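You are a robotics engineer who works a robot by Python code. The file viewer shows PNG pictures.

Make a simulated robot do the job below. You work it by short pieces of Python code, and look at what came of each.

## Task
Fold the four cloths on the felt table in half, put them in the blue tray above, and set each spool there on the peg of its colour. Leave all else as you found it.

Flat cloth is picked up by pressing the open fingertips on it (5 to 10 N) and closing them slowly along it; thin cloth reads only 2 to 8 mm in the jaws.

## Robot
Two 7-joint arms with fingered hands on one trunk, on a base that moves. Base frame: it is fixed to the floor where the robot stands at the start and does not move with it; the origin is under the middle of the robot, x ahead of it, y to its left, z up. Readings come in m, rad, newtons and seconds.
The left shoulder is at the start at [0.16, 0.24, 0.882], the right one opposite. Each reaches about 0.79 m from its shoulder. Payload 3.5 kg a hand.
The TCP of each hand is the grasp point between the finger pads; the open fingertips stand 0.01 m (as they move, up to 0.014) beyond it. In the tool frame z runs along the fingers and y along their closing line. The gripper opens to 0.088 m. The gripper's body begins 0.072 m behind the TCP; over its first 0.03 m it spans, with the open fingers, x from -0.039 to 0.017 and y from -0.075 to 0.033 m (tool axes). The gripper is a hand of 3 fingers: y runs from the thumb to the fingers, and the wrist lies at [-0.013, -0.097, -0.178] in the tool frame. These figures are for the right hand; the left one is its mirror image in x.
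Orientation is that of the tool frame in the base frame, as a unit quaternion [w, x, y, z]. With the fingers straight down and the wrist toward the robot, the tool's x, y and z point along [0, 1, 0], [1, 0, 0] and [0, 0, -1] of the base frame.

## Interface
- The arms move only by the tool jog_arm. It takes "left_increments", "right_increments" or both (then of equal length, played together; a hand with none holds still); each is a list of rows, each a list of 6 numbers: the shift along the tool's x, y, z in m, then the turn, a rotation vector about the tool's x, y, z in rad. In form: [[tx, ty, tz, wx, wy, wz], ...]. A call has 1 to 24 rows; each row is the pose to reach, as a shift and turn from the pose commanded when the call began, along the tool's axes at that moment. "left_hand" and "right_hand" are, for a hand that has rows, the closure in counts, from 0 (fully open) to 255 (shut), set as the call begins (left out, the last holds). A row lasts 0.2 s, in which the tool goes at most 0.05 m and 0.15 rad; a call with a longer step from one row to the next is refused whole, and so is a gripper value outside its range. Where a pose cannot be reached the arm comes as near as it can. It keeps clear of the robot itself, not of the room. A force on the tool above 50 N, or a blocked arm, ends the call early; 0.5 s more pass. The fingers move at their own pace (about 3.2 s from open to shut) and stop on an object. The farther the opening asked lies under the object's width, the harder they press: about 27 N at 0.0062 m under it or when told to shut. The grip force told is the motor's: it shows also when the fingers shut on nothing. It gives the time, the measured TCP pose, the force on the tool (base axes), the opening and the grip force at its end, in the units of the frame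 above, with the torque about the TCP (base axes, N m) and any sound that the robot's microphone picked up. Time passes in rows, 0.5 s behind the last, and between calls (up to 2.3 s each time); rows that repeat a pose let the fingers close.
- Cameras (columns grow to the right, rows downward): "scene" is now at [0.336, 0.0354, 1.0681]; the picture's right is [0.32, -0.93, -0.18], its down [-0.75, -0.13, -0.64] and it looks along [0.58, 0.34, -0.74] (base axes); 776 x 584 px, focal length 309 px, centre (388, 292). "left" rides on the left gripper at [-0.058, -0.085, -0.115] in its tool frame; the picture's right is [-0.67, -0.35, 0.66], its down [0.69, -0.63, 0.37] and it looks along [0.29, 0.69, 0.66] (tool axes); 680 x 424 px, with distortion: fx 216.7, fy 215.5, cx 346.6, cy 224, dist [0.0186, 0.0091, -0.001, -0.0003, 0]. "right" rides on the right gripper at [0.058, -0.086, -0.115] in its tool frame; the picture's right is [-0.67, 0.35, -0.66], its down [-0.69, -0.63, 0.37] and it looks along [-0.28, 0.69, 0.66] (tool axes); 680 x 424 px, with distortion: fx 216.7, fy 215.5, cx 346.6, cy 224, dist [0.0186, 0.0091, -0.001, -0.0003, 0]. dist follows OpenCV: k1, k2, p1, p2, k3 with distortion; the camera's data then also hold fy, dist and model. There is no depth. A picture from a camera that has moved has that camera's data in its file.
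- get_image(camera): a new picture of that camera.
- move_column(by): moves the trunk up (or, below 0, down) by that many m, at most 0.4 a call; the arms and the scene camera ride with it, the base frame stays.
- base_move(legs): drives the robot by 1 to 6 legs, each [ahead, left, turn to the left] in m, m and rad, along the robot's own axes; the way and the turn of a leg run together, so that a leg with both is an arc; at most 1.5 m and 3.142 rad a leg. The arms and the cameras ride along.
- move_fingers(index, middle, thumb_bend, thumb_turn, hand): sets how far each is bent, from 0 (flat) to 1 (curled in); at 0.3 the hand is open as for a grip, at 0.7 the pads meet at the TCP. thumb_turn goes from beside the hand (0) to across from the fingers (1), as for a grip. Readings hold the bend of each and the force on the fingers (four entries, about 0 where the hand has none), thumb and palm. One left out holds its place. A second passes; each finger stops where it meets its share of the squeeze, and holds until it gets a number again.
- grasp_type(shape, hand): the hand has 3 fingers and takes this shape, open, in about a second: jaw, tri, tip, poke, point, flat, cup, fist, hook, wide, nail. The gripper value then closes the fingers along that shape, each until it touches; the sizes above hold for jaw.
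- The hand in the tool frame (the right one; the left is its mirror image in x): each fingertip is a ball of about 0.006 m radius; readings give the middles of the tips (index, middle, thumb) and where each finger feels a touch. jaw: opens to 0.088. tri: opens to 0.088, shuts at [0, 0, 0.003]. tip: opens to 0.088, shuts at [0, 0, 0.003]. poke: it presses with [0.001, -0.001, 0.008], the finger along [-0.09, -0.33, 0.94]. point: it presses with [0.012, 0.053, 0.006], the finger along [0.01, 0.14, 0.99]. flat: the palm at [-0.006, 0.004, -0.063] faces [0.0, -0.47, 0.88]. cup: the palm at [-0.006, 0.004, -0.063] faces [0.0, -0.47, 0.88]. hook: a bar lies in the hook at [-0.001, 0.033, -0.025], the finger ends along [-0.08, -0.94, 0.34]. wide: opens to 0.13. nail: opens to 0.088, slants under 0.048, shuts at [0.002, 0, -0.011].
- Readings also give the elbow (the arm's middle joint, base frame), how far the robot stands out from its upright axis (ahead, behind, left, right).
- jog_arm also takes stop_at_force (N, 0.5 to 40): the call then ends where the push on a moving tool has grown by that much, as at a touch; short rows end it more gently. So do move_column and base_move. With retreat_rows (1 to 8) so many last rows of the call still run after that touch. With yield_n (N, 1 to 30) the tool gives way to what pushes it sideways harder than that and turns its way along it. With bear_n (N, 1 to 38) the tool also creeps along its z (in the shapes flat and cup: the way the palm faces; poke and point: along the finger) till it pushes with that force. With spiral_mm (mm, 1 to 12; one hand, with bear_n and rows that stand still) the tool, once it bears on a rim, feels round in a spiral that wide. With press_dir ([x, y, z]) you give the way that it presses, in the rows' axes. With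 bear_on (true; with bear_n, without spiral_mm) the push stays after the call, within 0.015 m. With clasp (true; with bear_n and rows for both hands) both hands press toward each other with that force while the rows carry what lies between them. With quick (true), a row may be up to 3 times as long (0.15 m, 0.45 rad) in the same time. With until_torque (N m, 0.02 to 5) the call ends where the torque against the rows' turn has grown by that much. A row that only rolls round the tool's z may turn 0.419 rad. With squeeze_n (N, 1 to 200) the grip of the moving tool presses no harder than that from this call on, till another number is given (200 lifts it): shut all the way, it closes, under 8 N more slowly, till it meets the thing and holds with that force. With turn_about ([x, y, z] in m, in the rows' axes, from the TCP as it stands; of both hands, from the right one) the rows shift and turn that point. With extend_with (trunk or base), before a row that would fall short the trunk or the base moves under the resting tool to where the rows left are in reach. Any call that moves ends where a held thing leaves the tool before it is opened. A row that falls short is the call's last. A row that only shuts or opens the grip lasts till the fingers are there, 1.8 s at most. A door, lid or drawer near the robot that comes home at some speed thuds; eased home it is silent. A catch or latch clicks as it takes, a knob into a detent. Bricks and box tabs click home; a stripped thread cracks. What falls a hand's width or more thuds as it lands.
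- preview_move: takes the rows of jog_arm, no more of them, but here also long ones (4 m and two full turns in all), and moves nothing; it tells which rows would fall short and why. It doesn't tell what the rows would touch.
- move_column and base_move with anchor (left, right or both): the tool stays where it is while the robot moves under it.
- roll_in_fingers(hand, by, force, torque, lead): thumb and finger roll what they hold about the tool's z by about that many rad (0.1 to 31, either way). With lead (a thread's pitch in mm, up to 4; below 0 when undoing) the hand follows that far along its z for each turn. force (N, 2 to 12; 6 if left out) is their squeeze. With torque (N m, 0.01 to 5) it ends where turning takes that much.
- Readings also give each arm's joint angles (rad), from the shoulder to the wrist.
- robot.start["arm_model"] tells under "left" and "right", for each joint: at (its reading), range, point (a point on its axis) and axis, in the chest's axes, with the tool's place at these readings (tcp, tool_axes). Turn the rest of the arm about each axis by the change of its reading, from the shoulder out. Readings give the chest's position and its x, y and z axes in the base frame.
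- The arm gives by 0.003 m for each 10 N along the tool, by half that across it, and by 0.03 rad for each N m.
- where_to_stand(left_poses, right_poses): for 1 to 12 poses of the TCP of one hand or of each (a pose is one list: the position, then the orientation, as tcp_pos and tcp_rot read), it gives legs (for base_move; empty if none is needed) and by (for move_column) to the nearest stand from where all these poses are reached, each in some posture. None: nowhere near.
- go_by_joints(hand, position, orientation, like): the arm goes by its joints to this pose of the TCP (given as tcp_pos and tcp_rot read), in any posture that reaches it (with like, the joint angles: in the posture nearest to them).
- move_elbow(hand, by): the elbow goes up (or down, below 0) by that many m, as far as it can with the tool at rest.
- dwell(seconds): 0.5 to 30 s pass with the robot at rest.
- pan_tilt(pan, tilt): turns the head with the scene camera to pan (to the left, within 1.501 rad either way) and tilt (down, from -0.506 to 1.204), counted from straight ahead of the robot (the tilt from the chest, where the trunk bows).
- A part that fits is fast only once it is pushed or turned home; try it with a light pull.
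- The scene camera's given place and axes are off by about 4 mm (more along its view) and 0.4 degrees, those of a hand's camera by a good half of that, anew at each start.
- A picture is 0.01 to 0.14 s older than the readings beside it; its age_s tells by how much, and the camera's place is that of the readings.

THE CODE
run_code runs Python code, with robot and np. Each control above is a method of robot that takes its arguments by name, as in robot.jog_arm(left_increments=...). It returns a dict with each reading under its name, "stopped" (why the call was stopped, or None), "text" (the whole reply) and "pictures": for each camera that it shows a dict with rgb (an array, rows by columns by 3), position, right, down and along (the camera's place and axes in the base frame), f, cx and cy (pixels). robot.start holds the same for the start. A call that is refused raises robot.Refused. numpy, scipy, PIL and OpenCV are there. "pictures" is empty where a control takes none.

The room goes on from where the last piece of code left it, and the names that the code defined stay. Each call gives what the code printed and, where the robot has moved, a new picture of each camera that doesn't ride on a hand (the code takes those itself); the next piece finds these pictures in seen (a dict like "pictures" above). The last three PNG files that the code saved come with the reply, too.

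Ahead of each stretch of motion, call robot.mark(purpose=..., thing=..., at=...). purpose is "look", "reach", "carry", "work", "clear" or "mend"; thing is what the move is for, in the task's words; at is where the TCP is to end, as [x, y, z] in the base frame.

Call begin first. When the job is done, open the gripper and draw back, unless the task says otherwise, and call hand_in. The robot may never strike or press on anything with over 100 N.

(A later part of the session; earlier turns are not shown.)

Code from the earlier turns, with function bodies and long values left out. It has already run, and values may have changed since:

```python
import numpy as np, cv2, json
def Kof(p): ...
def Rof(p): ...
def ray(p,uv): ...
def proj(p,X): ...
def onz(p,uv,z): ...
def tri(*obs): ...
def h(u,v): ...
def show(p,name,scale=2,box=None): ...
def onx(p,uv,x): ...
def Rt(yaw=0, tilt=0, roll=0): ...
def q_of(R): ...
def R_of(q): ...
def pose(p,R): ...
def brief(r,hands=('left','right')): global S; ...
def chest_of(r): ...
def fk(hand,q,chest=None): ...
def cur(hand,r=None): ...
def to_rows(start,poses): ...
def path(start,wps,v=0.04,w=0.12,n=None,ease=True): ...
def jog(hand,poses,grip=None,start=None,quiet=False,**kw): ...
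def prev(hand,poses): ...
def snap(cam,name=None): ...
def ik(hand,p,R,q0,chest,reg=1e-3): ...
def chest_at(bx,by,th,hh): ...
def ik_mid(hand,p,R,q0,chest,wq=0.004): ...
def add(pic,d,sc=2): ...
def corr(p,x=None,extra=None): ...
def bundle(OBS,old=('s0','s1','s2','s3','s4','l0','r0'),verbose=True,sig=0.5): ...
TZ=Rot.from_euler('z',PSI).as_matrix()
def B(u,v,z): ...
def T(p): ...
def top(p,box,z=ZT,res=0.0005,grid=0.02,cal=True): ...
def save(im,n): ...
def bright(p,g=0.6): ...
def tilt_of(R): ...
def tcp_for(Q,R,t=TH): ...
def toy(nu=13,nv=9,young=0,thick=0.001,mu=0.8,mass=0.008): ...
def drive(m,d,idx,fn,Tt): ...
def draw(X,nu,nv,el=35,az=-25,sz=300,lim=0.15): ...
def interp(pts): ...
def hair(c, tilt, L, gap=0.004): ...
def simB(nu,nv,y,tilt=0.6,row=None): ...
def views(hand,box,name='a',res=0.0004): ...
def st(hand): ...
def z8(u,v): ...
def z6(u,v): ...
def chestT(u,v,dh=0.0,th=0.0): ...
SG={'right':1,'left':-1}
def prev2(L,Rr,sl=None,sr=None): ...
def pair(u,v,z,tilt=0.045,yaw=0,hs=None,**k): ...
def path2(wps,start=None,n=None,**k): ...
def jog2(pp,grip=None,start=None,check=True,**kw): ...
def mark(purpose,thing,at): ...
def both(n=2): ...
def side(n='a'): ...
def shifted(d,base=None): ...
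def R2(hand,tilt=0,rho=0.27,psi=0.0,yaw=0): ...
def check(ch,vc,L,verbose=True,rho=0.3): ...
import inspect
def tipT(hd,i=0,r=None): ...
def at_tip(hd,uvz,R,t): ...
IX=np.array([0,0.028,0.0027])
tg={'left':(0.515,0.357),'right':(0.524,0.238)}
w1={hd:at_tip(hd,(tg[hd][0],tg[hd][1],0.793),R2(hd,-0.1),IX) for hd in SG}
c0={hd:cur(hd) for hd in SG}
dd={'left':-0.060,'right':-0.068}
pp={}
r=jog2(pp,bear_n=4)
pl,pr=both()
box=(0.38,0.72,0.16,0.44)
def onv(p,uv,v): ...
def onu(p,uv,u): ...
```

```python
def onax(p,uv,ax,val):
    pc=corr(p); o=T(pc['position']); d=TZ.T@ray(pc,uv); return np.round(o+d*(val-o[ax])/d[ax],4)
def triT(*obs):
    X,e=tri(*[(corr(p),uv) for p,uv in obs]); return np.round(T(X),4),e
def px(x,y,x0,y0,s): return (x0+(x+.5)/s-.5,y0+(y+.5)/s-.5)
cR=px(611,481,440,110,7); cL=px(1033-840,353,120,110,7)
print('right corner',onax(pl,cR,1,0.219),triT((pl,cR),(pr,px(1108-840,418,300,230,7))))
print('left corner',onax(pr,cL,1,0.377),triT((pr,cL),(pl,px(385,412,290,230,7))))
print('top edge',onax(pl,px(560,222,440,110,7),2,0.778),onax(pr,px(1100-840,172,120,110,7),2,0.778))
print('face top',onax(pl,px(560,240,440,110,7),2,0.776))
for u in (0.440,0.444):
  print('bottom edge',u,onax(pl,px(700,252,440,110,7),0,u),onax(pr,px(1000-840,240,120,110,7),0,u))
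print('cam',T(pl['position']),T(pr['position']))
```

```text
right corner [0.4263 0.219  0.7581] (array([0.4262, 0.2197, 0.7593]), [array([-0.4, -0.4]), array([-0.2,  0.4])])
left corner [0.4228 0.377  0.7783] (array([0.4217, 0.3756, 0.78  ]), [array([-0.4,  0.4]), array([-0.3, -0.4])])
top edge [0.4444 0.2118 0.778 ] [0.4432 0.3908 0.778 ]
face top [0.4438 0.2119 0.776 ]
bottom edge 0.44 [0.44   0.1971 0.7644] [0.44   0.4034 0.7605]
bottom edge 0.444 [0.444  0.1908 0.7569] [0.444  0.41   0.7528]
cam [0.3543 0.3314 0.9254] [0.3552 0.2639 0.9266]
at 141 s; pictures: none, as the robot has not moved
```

```python
TB=np.array([0,-0.0287,0.0027])
vv={'left':0.357,'right':0.239}
W=[{hd:at_tip(hd,(0.454,vv[hd],0.792),R2(hd,0.1),IX) for hd in SG},
   {hd:at_tip(hd,(0.454,vv[hd],0.793),R2(hd,0.55),IX) for hd in SG},
   {hd:at_tip(hd,(0.457,vv[hd],0.793),R2(hd,1.0),IX) for hd in SG},
   {hd:at_tip(hd,(0.431,vv[hd],0.748),R2(hd,1.1),TB) for hd in SG}]
pp=path2(W,w=0.11)
W4={hd:at_tip(hd,(0.430,vv[hd],0.772),R2(hd,1.1),TB) for hd in SG}
p2=path2([W4],start=W[-1],n=4)
for hd in SG: pp[hd]+=p2[hd]
for p,R in pp['right']: print(np.round(T(p+R@IX),4),np.round(T(p+R@TB),4),round(tilt_of(R)[0],2))
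prev2(pp['left'],pp['right'])
```

```text
[0.4553 0.2388 0.7894] [0.3986 0.2388 0.791 ] -0.03
[0.4542 0.2389 0.791 ] [0.3976 0.239  0.7883] 0.05
[0.454  0.239  0.7926] [0.3978 0.239  0.7849] 0.14
[0.4541 0.239  0.7934] [0.3989 0.239  0.7802] 0.23
[0.4541 0.239  0.7934] [0.4007 0.239  0.7746] 0.34
[0.4541 0.239  0.7931] [0.403  0.239  0.7685] 0.45
[0.454 0.239 0.793] [0.4059 0.239  0.763 ] 0.56
[0.4544 0.239  0.7927] [0.4098 0.239  0.7577] 0.67
[0.4554 0.239  0.7922] [0.4147 0.239  0.7527] 0.77
[0.4564 0.239  0.7919] [0.4197 0.239  0.7486] 0.87
[0.4569 0.239  0.7924] [0.4243 0.239  0.7461] 0.96
[0.4569 0.239  0.7943] [0.428  0.239  0.7455] 1.03
[0.4567 0.239  0.7985] [0.431 0.239 0.748] 1.1
[0.4565 0.239  0.8037] [0.4308 0.239  0.7531] 1.1
[0.4562 0.239  0.8105] [0.4305 0.239  0.76  ] 1.1
[0.4559 0.239  0.8174] [0.4302 0.239  0.7669] 1.1
[0.4557 0.239  0.8225] [0.43  0.239 0.772] 1.1
every row is in reach
at 141 s; pictures: scene
```

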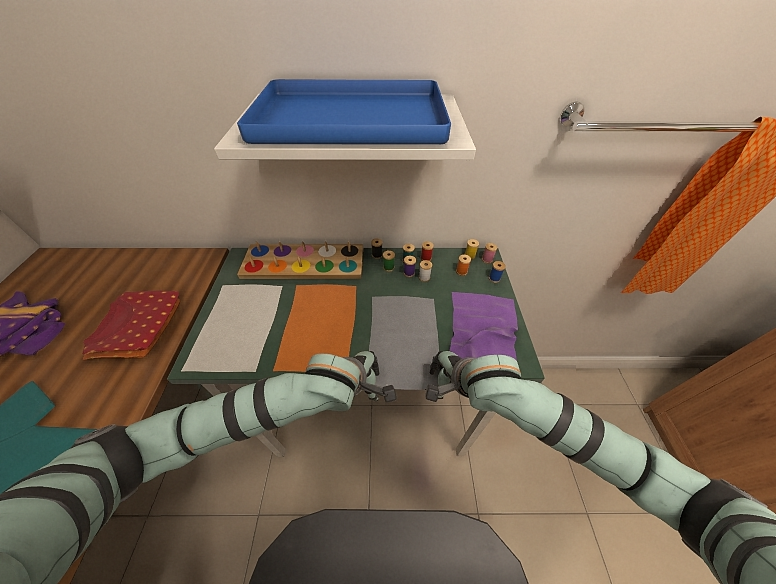

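```python
W=[{hd:at_tip(hd,(0.454,vv[hd],0.7935),R2(hd,0.1),IX) for hd in SG},
   {hd:at_tip(hd,(0.454,vv[hd],0.7945),R2(hd,0.55),IX) for hd in SG},
   {hd:at_tip(hd,(0.456,vv[hd],0.794),R2(hd,1.0),IX) for hd in SG},
   {hd:at_tip(hd,(0.431,vv[hd],0.748),R2(hd,1.1),TB) for hd in SG}]
pp=path2(W,w=0.11)
mark('reach','grey cloth',W[-1]['right'][0])
r=jog2(pp)
for hd in SG: print(hd,tipT(hd,0),tipT(hd,2))
pl,pr=both()
show(np.hstack([bright(pl)[110:230,430:580],bright(pr)[110:230,100:250]]),'b',5)
```

```text
t 144.1 stopped None base [0.0053, 0.3327, 0.05] chest [0.0081, 0.3298, 1.1845]
  left pos [0.4233, 0.3793, 0.7741] rot [0.438, 0.635, 0.563, 0.295] F [-1.8, -2.6, 0.3] w 0.0435 gf 0.1 elbow [0.139, 0.663, 0.91]
    q [0.417, 0.41, -1.365, 1.457, -1.126, -1.456, 2.66] ff [0.1, 0.0, 0.0, 0.1, 0.0, 0.1] tips [[0.0001, 0.0271, 0.0038], [0.0071, -0.003, -0.0402], [0.0001, -0.0291, 0.0024]]
  right pos [0.4283, 0.2618, 0.7732] rot [0.27, 0.532, 0.66, 0.456] F [0.6, 2.5, -0.7] w 0.0424 gf 0.0 elbow [0.097, -0.018, 0.902]
    q [0.143, 0.464, -1.0, 1.531, -1.573, -1.101, 2.688] ff [0.0, 0.0, 0.1, 0.0, 0.0, 0.0] tips [[-0.0002, 0.0265, 0.003], [-0.0067, -0.0023, -0.0398], [-0.0004, -0.0287, 0.003]]
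  > left joints allow a turn about the tool's z of: [3.316, -0.873]
  > right joints allow a turn about the tool's z of: [1.396, -1.571]
  bend [0.5, 0.93, 0.5, 1.0] T [0.4421 0.3572 0.7741] Fm None tq [0.16, 0.15, 0.51] tilt/roll/yaw [ 1.096 -0.119 -0.01 ]
  bend [0.5, 0.93, 0.51, 1.0] T [0.4411 0.2396 0.7732] Fm None tq [0.31, -0.32, -0.1] tilt/roll/yaw [ 1.097  0.129 -0.013]
right [0.4558 0.2401 0.7954] [0.4307 0.2402 0.7463]
left [0.4578 0.3562 0.7965] [0.4309 0.3568 0.7472]
saved l89
saved r90
at 144 s; pictures: scene, a.png, b.png
```

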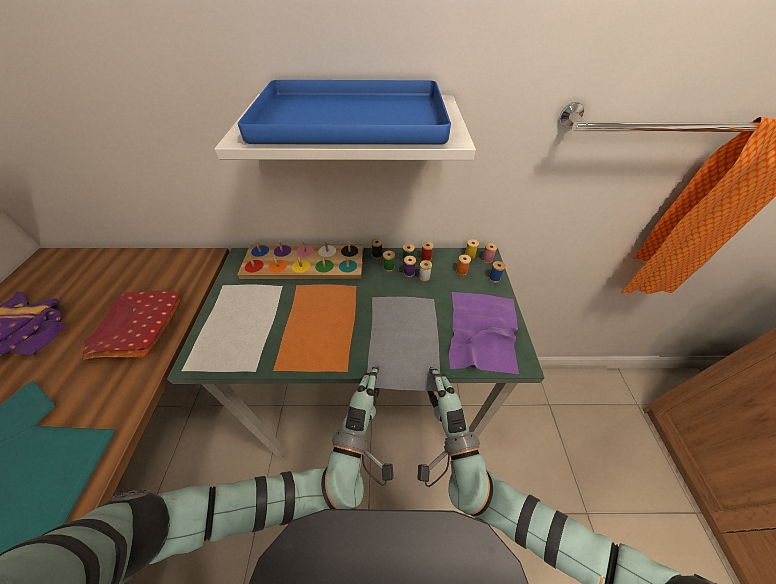

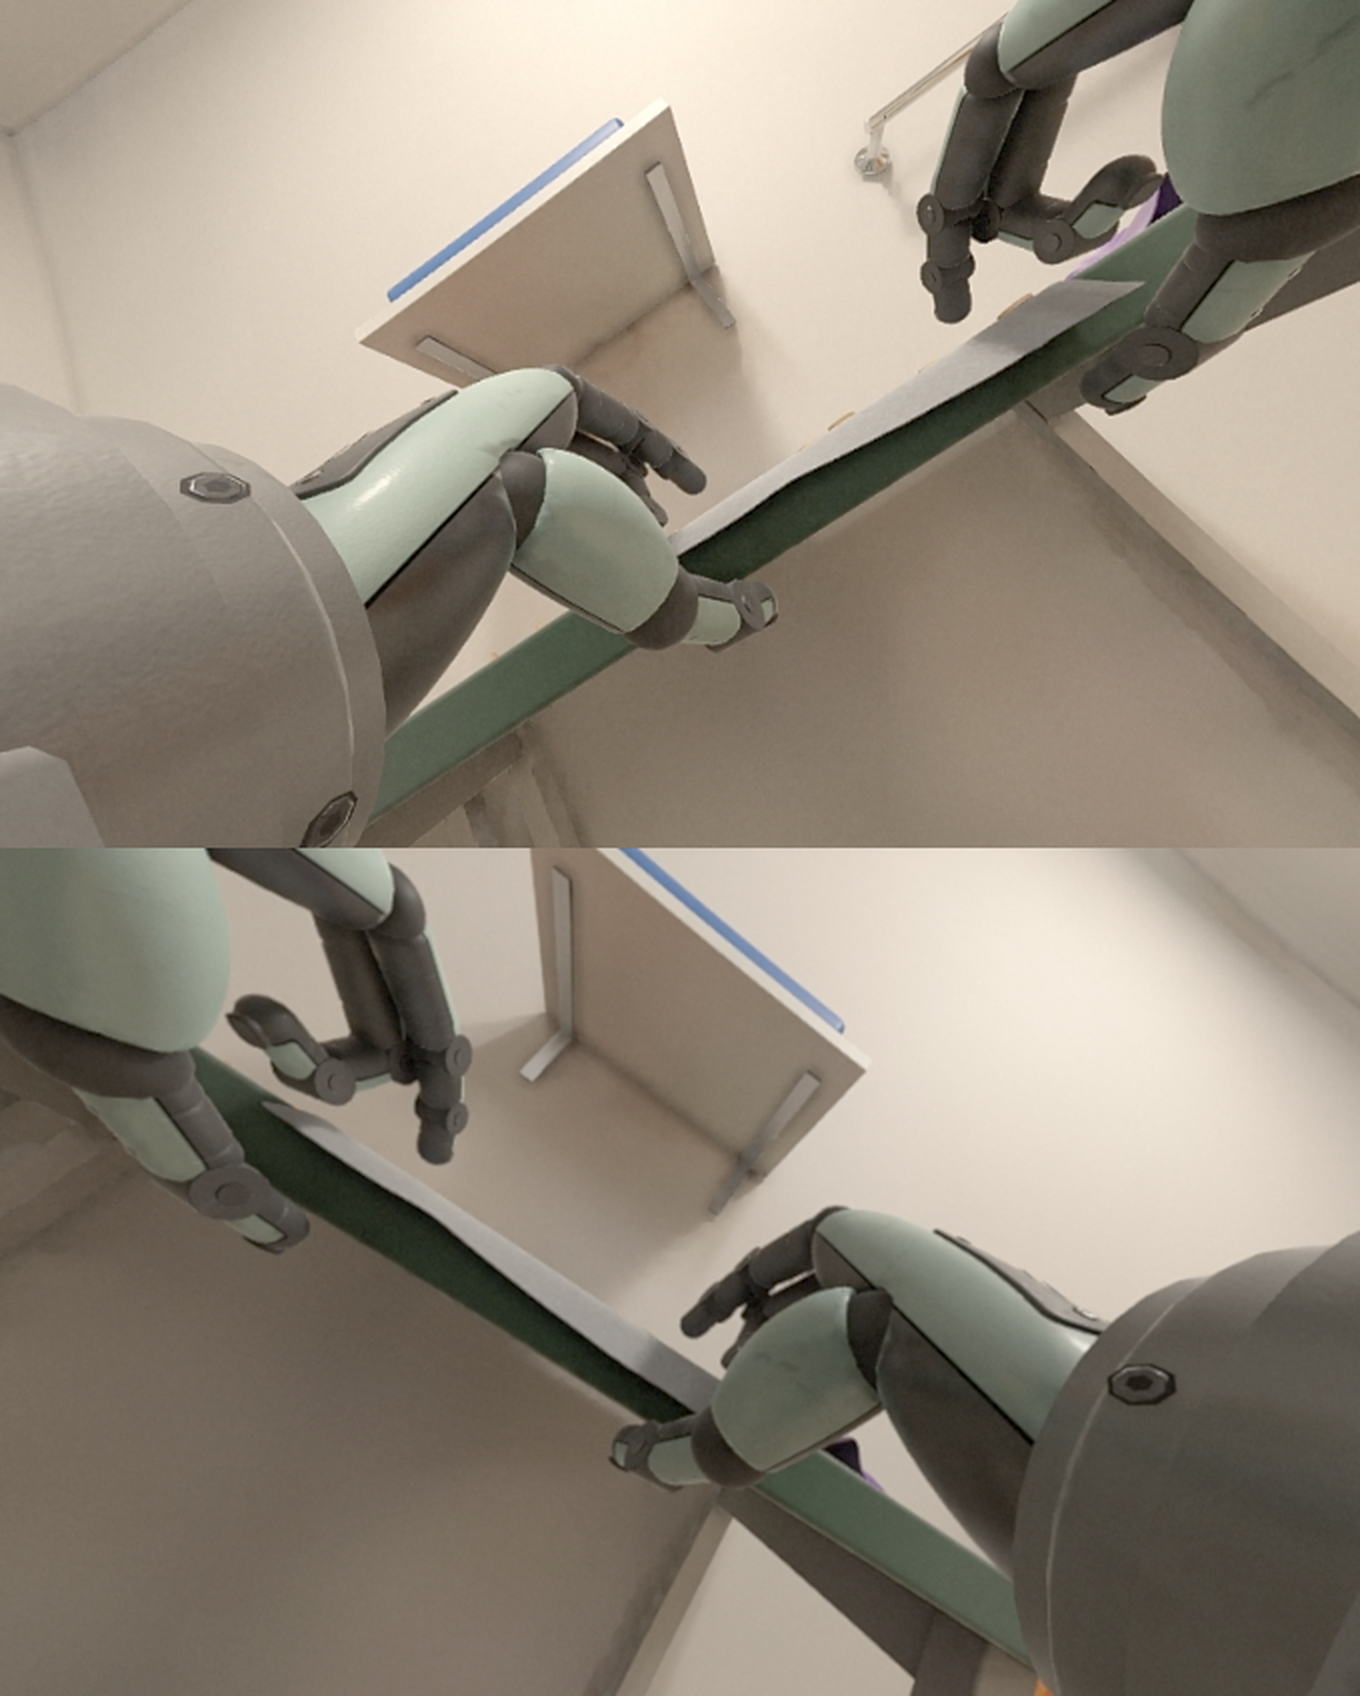

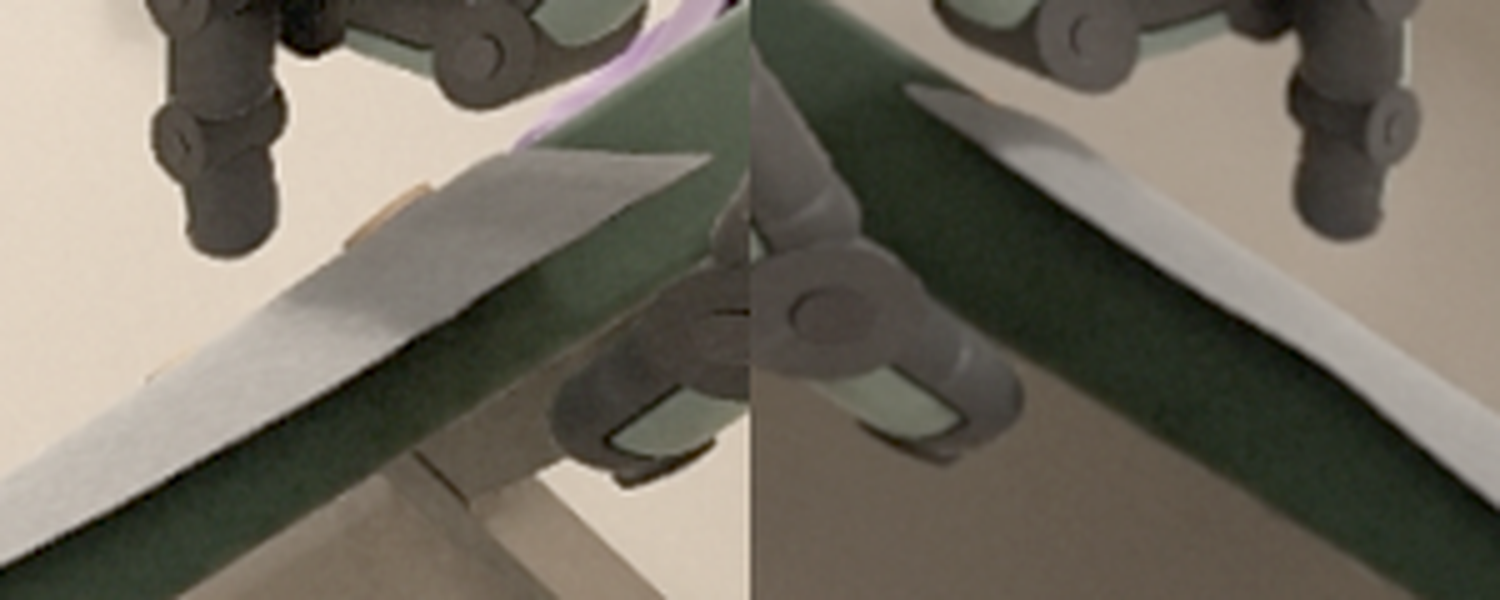

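```python
W=[{hd:(B(0.4375,vv[hd],0.792),R2(hd,1.1)) for hd in SG}]
pp=path2(W,n=3)
for hd in SG: pp[hd]+=[pp[hd][-1]]*10
mark('reach','grey cloth',W[-1]['right'][0])
r=jog2(pp,grip=255,squeeze_n=7)
for hd in SG: print(hd,tipT(hd,0),tipT(hd,2))
pl,pr=both()
show(np.hstack([bright(pl)[110:230,430:580],bright(pr)[110:230,100:250]]),'b',5)
```

```text
t 147.2 stopped None base [0.0053, 0.3327, 0.05] chest [0.008, 0.3297, 1.1845]
  left pos [0.4179, 0.3791, 0.7921] rot [0.443, 0.632, 0.563, 0.295] F [-0.9, -3.8, -0.5] w 0.0 gf 7.2 elbow [0.136, 0.671, 0.912]
    q [0.407, 0.44, -1.354, 1.548, -1.114, -1.456, 2.604] ff [0.1, 0.0, 0.0, 0.0, 0.0, 0.0] tips [[-0.0014, 0.0042, 0.0039], [0.0069, -0.0033, -0.0442], [0.0005, -0.0065, 0.003]]
  right pos [0.4248, 0.2606, 0.7917] rot [0.272, 0.531, 0.662, 0.453] F [2.6, 2.5, -0.8] w 0.0 gf 6.9 elbow [0.092, -0.028, 0.905]
    q [0.122, 0.496, -0.986, 1.63, -1.538, -1.065, 2.594] ff [0.0, 0.0, 0.1, 0.0, 0.0, 0.1] tips [[0.0007, 0.0033, 0.0041], [-0.0067, -0.0032, -0.0462], [-0.0009, -0.006, 0.003]]
  > left joints allow a turn about the tool's z of: [3.142, -1.047]
  > right joints allow a turn about the tool's z of: [1.396, -1.396]
  bend [0.69, 0.97, 0.7, 1.0] T [0.4367 0.3573 0.7921] Fm [-0.97, -3.74, -0.52] tq [0.15, 0.0, 0.44] tilt/roll/yaw [ 1.103 -0.126  0.008]
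  bend [0.69, 0.99, 0.7, 1.0] T [0.4375 0.2386 0.7917] Fm [2.34, 2.7, -0.8] tq [0.27, -0.41, -0.05] tilt/roll/yaw [1.096 0.121 0.004]
right [0.4424 0.2404 0.7929] [0.4376 0.2385 0.7849]
left [0.4416 0.3549 0.7943] [0.4364 0.3569 0.7849]
saved l91
saved r92
at 147 s; pictures: scene, a.png, b.png
```

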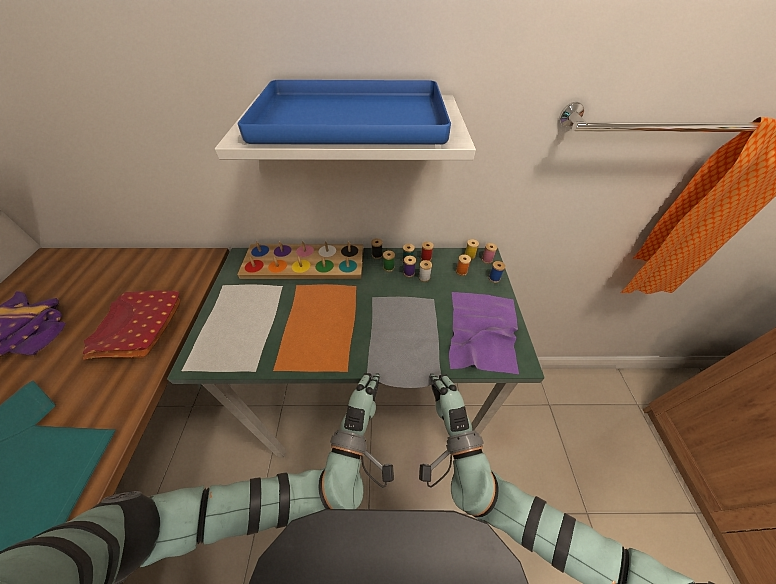

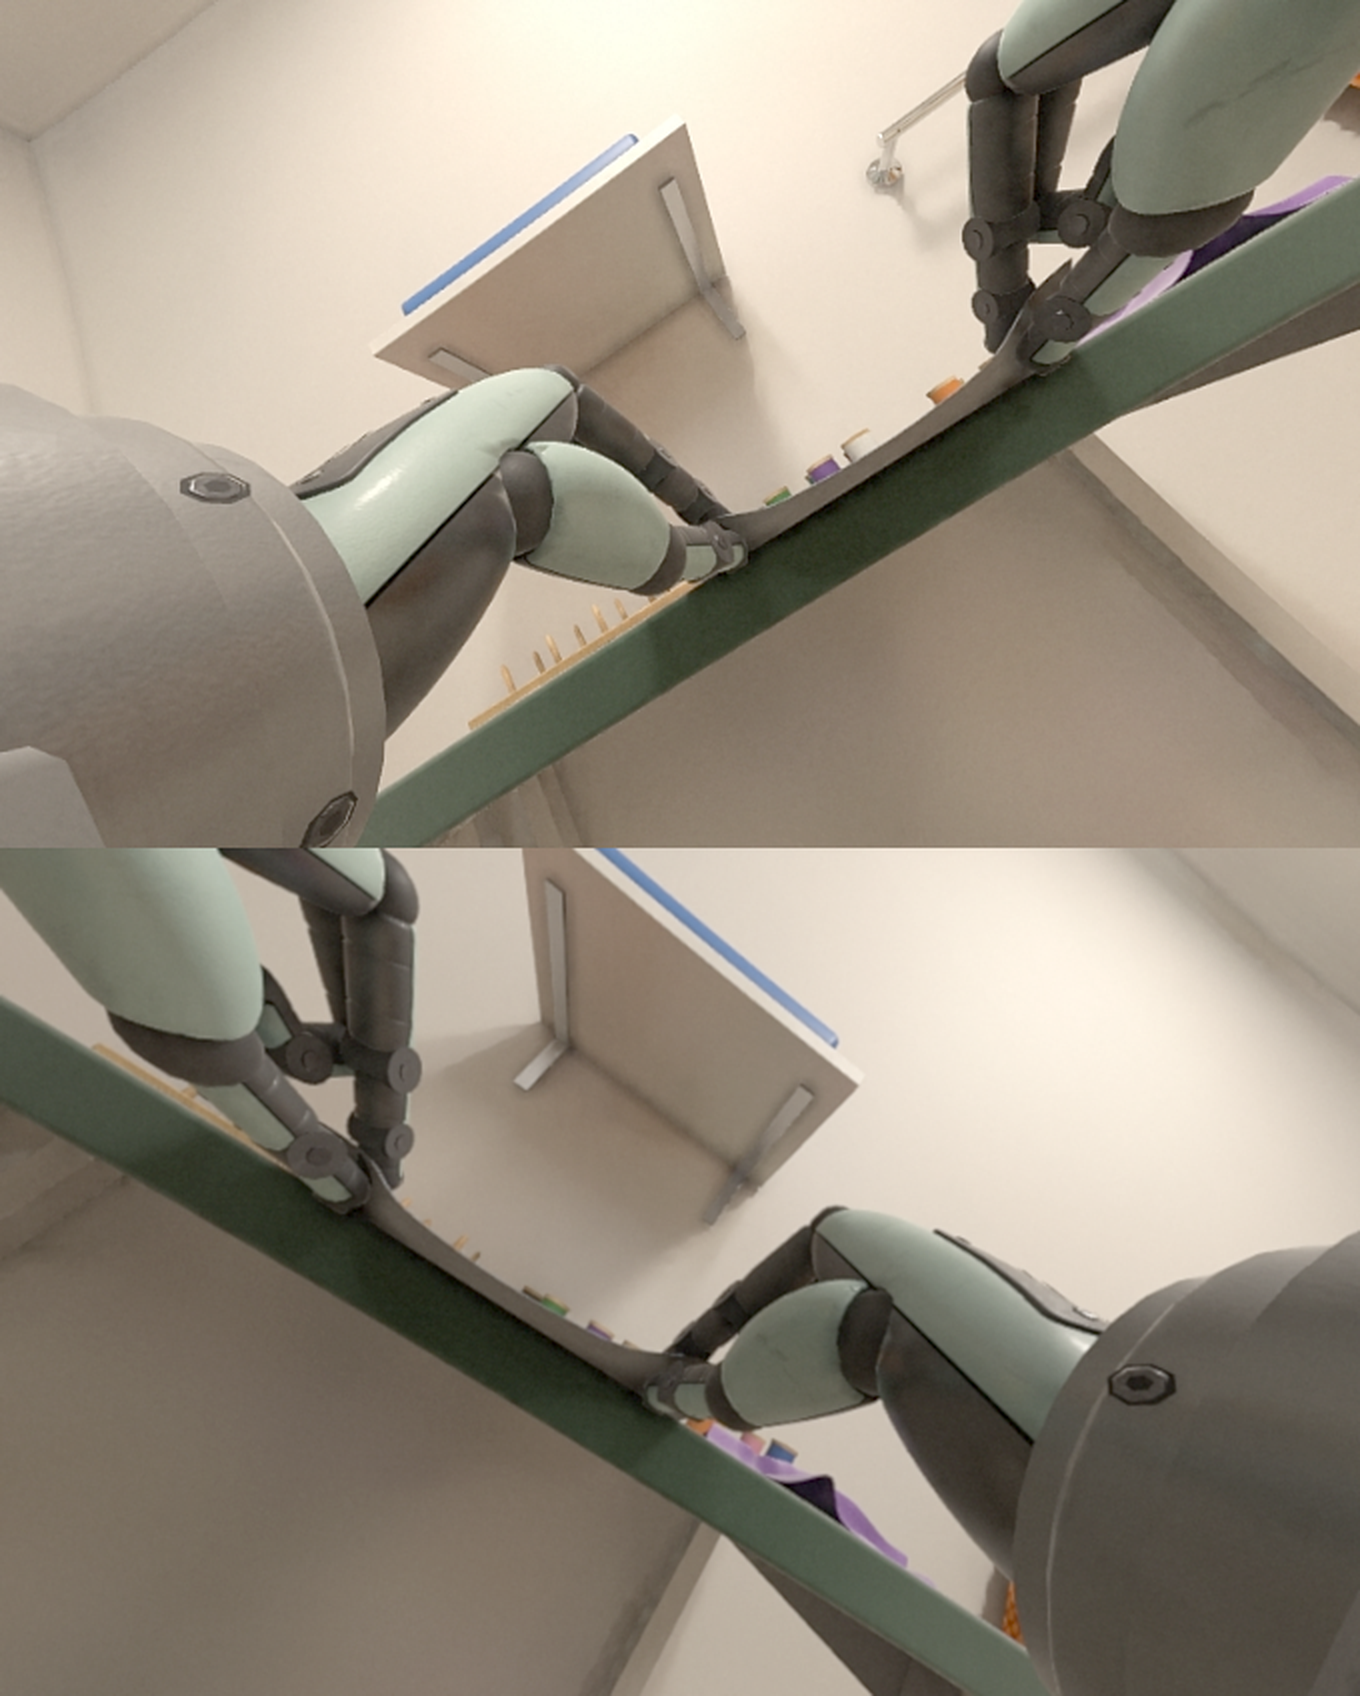

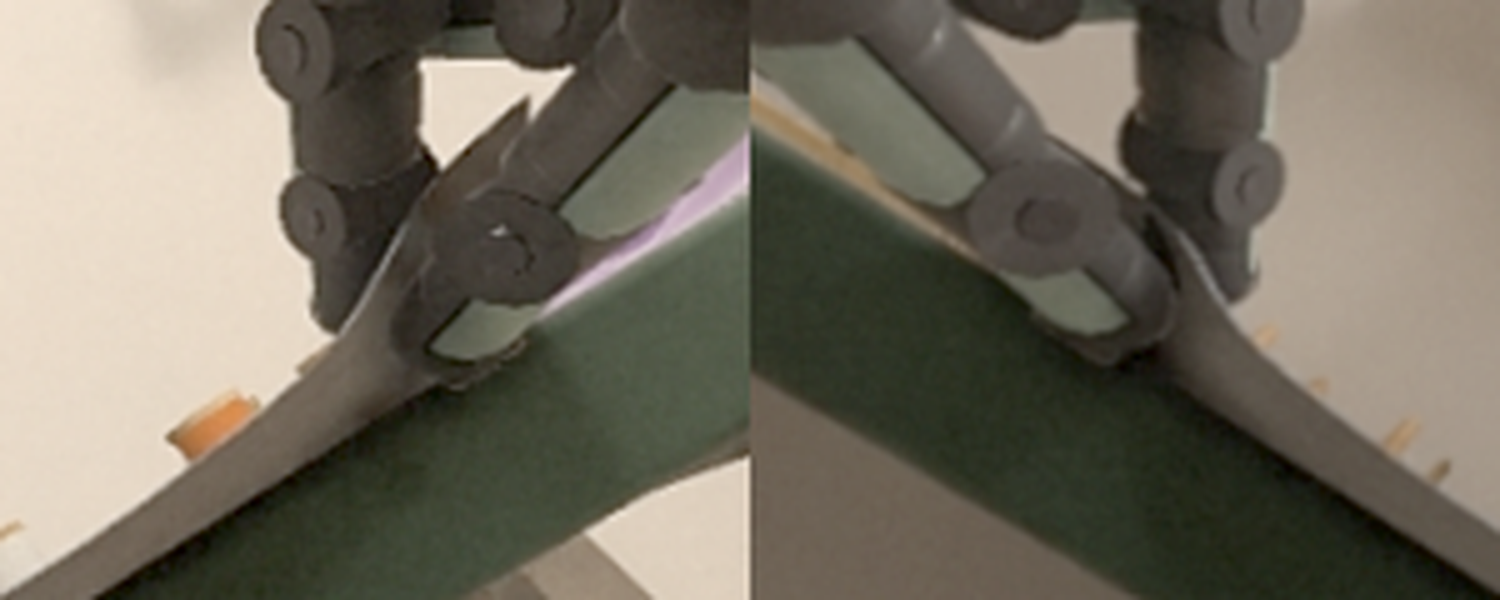

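```python
def PW(u,z,tilt,vv,rho=0.27):
    return {hd:(B(u,vv[hd],z),R2(hd,tilt,rho)) for hd in SG}
def pv(W,**k):
    pp=path2(W,**k)
    t=robot.preview_move(**{hd+'_increments':to_rows(cur(hd),pp[hd]) for hd in SG})['text']
    return len(pp['left']),'ok' if 'every row is in reach' in t else ' | '.join(l for l in t.split('\n') if 'fingertips at' not in l)[:420]
for end in [(0.325,0.83,0.6),(0.325,0.83,0.3),(0.32,0.82,0.1),(0.335,0.87,0.3),(0.335,0.87,0.6),(0.35,0.89,0.5),(0.36,0.90,0.2),(0.37,0.91,0.6),(0.39,0.93,0.6),(0.35,0.88,0.0)]:
    print(end,pv([PW(*end,vv)]))
```

```text
(0.325, 0.83, 0.6) (5, 'ok')
(0.325, 0.83, 0.3) (8, 'ok')
(0.32, 0.82, 0.1) (10, 'ok')
(0.335, 0.87, 0.3) (8, 'ok')
(0.335, 0.87, 0.6) (5, 'ok')
(0.35, 0.89, 0.5) (6, 'ok')
(0.36, 0.9, 0.2) (9, 'right hand would fall short: row 9 (row 9: joint 4 at its end (1 is at the shoulder); short by 0.003 m and 0.017 rad; the last pose is in reach with the trunk moved by 0.05 m; with extend_with the robot looks for a place from which the rows are in reach)')
(0.37, 0.91, 0.6) (5, 'ok')
(0.39, 0.93, 0.6) (5, 'ok')
(0.35, 0.88, 0.0) (11, 'ok')
at 148 s; pictures: scene
```

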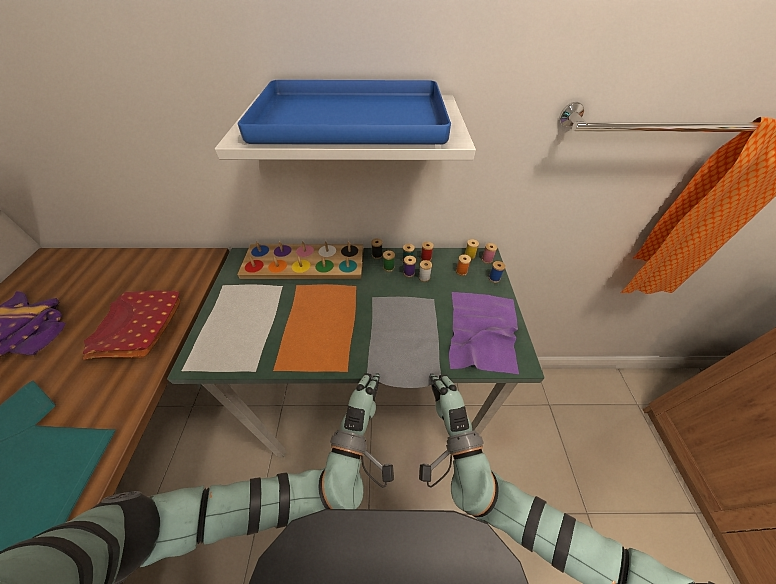

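```python
W=[PW(0.395,0.825,0.92,vv),PW(0.340,0.868,0.6,vv)]
pp=path2(W,n=9)
mark('work','grey cloth',W[-1]['right'][0])
r=jog2(pp)
pl,pr=both()
ps=snap('scene')
box=(0.38,0.62,0.16,0.44)
save(np.clip(255*(np.hstack([top(pl,box),top(pr,box),top(ps,box)])/255.)**0.7,0,255).astype('u1'),'b')
```

```text
t 149.8 stopped None base [0.0053, 0.3327, 0.05] chest [0.0071, 0.3296, 1.1847]
  left pos [0.3211, 0.3734, 0.8678] rot [0.292, 0.682, 0.659, 0.125] F [-0.8, -1.8, 0.6] w 0.0 gf 7.6 elbow [0.085, 0.702, 0.913]
    q [0.239, 0.538, -1.269, 2.306, -0.431, -1.576, 1.92] ff [0.0, 0.1, 0.0, 0.0, 0.1, 0.0] tips [[-0.0024, 0.0029, 0.0043], [0.0071, -0.0014, -0.0486], [0.0015, -0.0063, 0.0029]]
  right pos [0.3267, 0.2563, 0.8678] rot [0.11, 0.624, 0.713, 0.301] F [0.6, 2.4, -1.2] w 0.0 gf 6.9 elbow [0.019, -0.063, 0.925]
    q [-0.122, 0.607, -0.923, 2.396, -0.564, -1.112, 1.614] ff [0.0, 0.0, 0.0, 0.0, 0.0, 0.0] tips [[0.0007, 0.0033, 0.0041], [-0.0068, -0.0021, -0.049], [-0.0009, -0.006, 0.003]]
  > left joints allow a turn about the tool's z of: [3.142, -0.698]
  > right joints allow a turn about the tool's z of: [0.698, -3.316]
  bend [0.69, 1.0, 0.7, 1.0] T [0.3397 0.3565 0.8678] Fm None tq [0.4, 0.01, 0.24] tilt/roll/yaw [ 0.598 -0.216 -0.004]
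  bend [0.69, 1.0, 0.7, 1.0] T [0.3393 0.2393 0.8678] Fm None tq [0.13, -0.27, -0.19] tilt/roll/yaw [ 0.602  0.22  -0.002]
saved l93
saved r94
saved s95
at 151 s; pictures: scene, a.png, b.png
```

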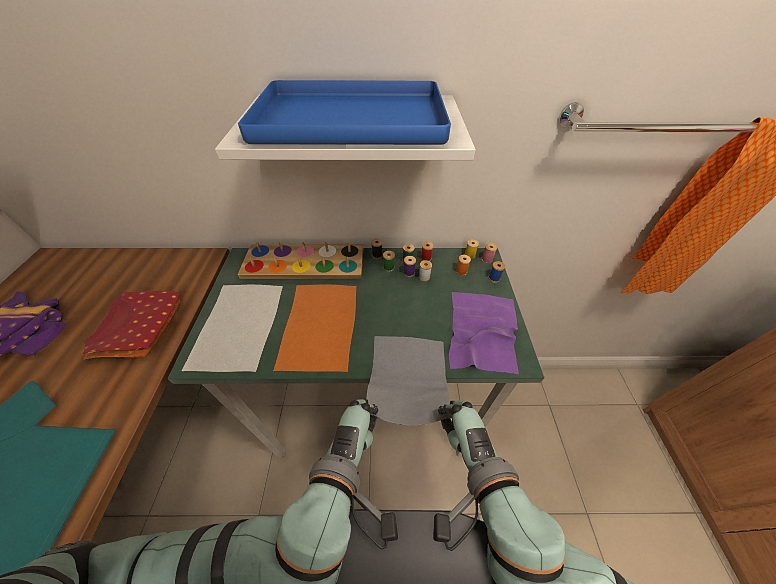

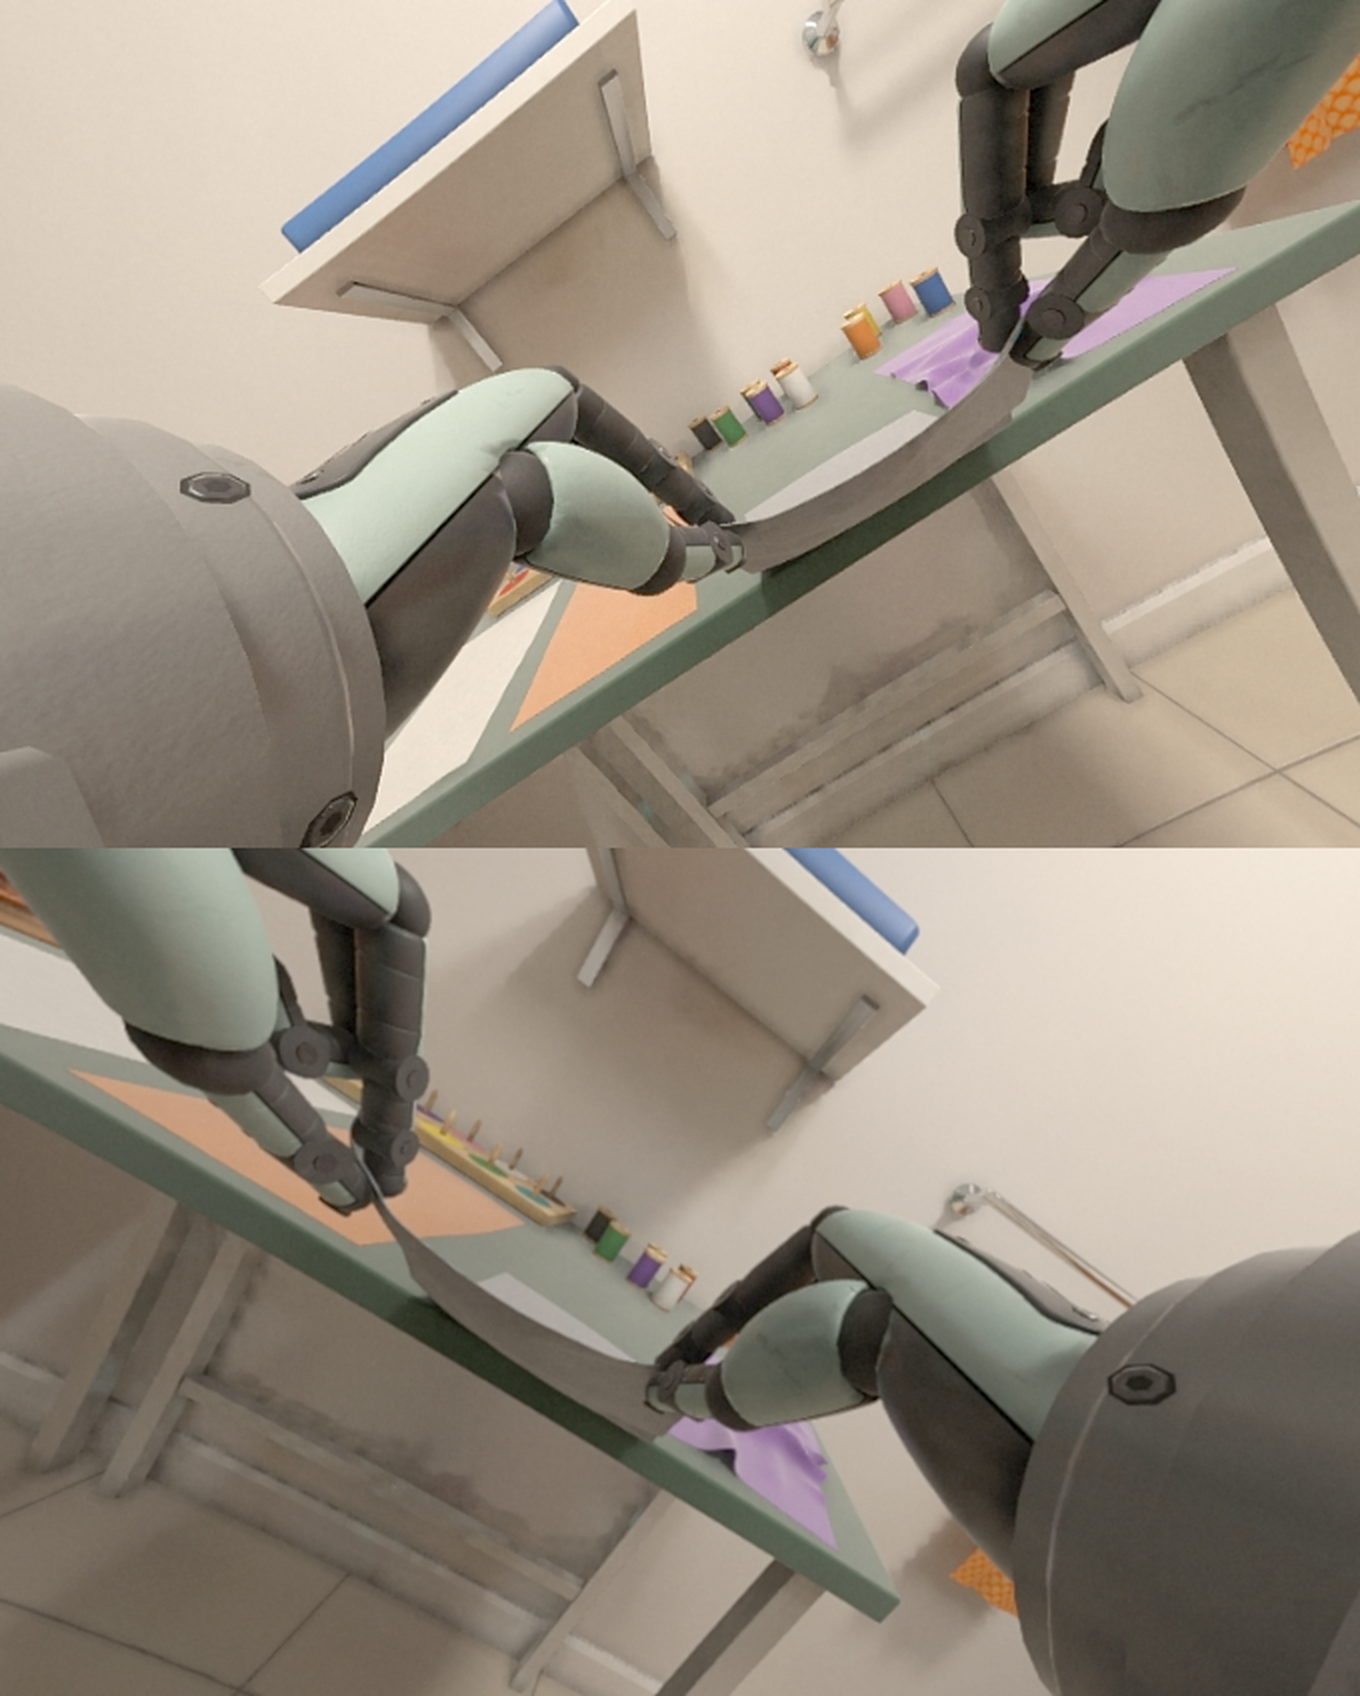

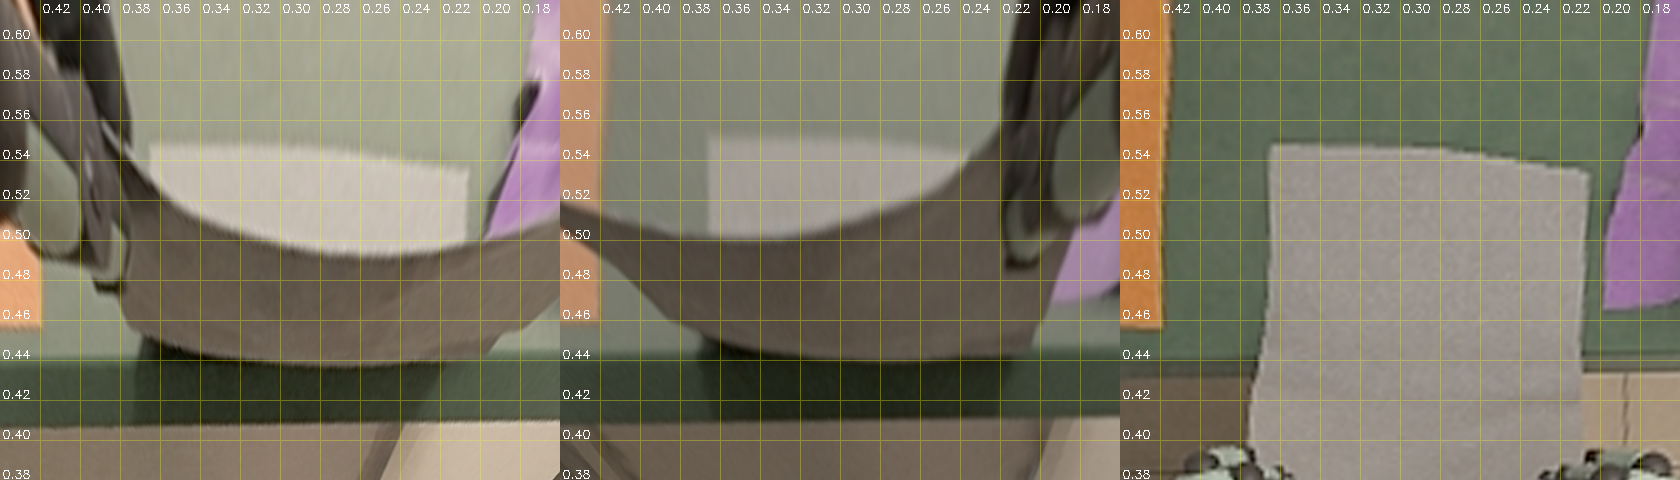

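```python
def PL(l,r,tilt,rho=0.27):
    return {'left':(B(*l),R2('left',tilt,rho)),'right':(B(*r),R2('right',tilt,rho))}
W=[PL((0.334,0.358,0.881),(0.345,0.240,0.874),0.45),
   PL((0.395,0.356,0.897),(0.395,0.238,0.892),0.15),
   PL((0.465,0.353,0.868),(0.460,0.235,0.865),-0.22),
   PL((0.510,0.352,0.815),(0.503,0.234,0.815),-0.5)]
pp=path2(W,n=16)
mark('work','grey cloth',W[-1]['right'][0])
r=jog2(pp)
pl,pr=both()
ps=snap('scene')
box=(0.38,0.62,0.16,0.44)
save(np.clip(255*(np.hstack([top(pl,box),top(pr,box),top(ps,box)])/255.)**0.7,0,255).astype('u1'),'b')
```

```text
t 155.2 stopped None base [0.0053, 0.3327, 0.05] chest [0.0096, 0.3299, 1.1843]
  left pos [0.4917, 0.3776, 0.8164] rot [-0.07, 0.637, 0.719, -0.267] F [-1.2, 0.4, 1.6] w 0.0 gf 6.9 elbow [0.248, 0.6, 0.96]
    q [0.756, 0.206, -0.517, 1.415, 1.189, -1.906, 1.482] ff [0.1, 0.1, 0.1, 0.1, 0.0, 0.1] tips [[-0.0024, 0.0029, 0.0043], [0.0071, -0.0014, -0.0486], [0.0019, -0.0064, 0.0028]]
  right pos [0.4903, 0.2589, 0.8151] rot [-0.263, 0.685, 0.674, -0.086] F [0.0, 0.6, 0.8] w 0.0 gf 6.7 elbow [0.242, 0.067, 0.936]
    q [0.613, 0.215, -0.291, 1.536, 1.192, -2.07, 1.356] ff [0.0, 0.1, 0.1, 0.1, 0.0, 0.0] tips [[0.0007, 0.0033, 0.0041], [-0.0068, -0.0021, -0.049], [-0.0009, -0.006, 0.003]]
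  > left joints allow a turn about the tool's z of: [1.745, -1.396]
  > right joints allow a turn about the tool's z of: [1.047, -1.745]
  bend [0.69, 1.0, 0.7, 1.0] T [0.5103 0.352  0.8164] Fm None tq [0.08, -0.16, -0.16] tilt/roll/yaw [-0.493 -0.242 -0.   ]
  bend [0.69, 1.0, 0.7, 1.0] T [0.5029 0.2336 0.8151] Fm None tq [0.09, -0.22, 0.11] tilt/roll/yaw [-0.496  0.239  0.002]
saved l96
saved r97
saved s98
at 155 s; pictures: scene, a.png, b.png
```

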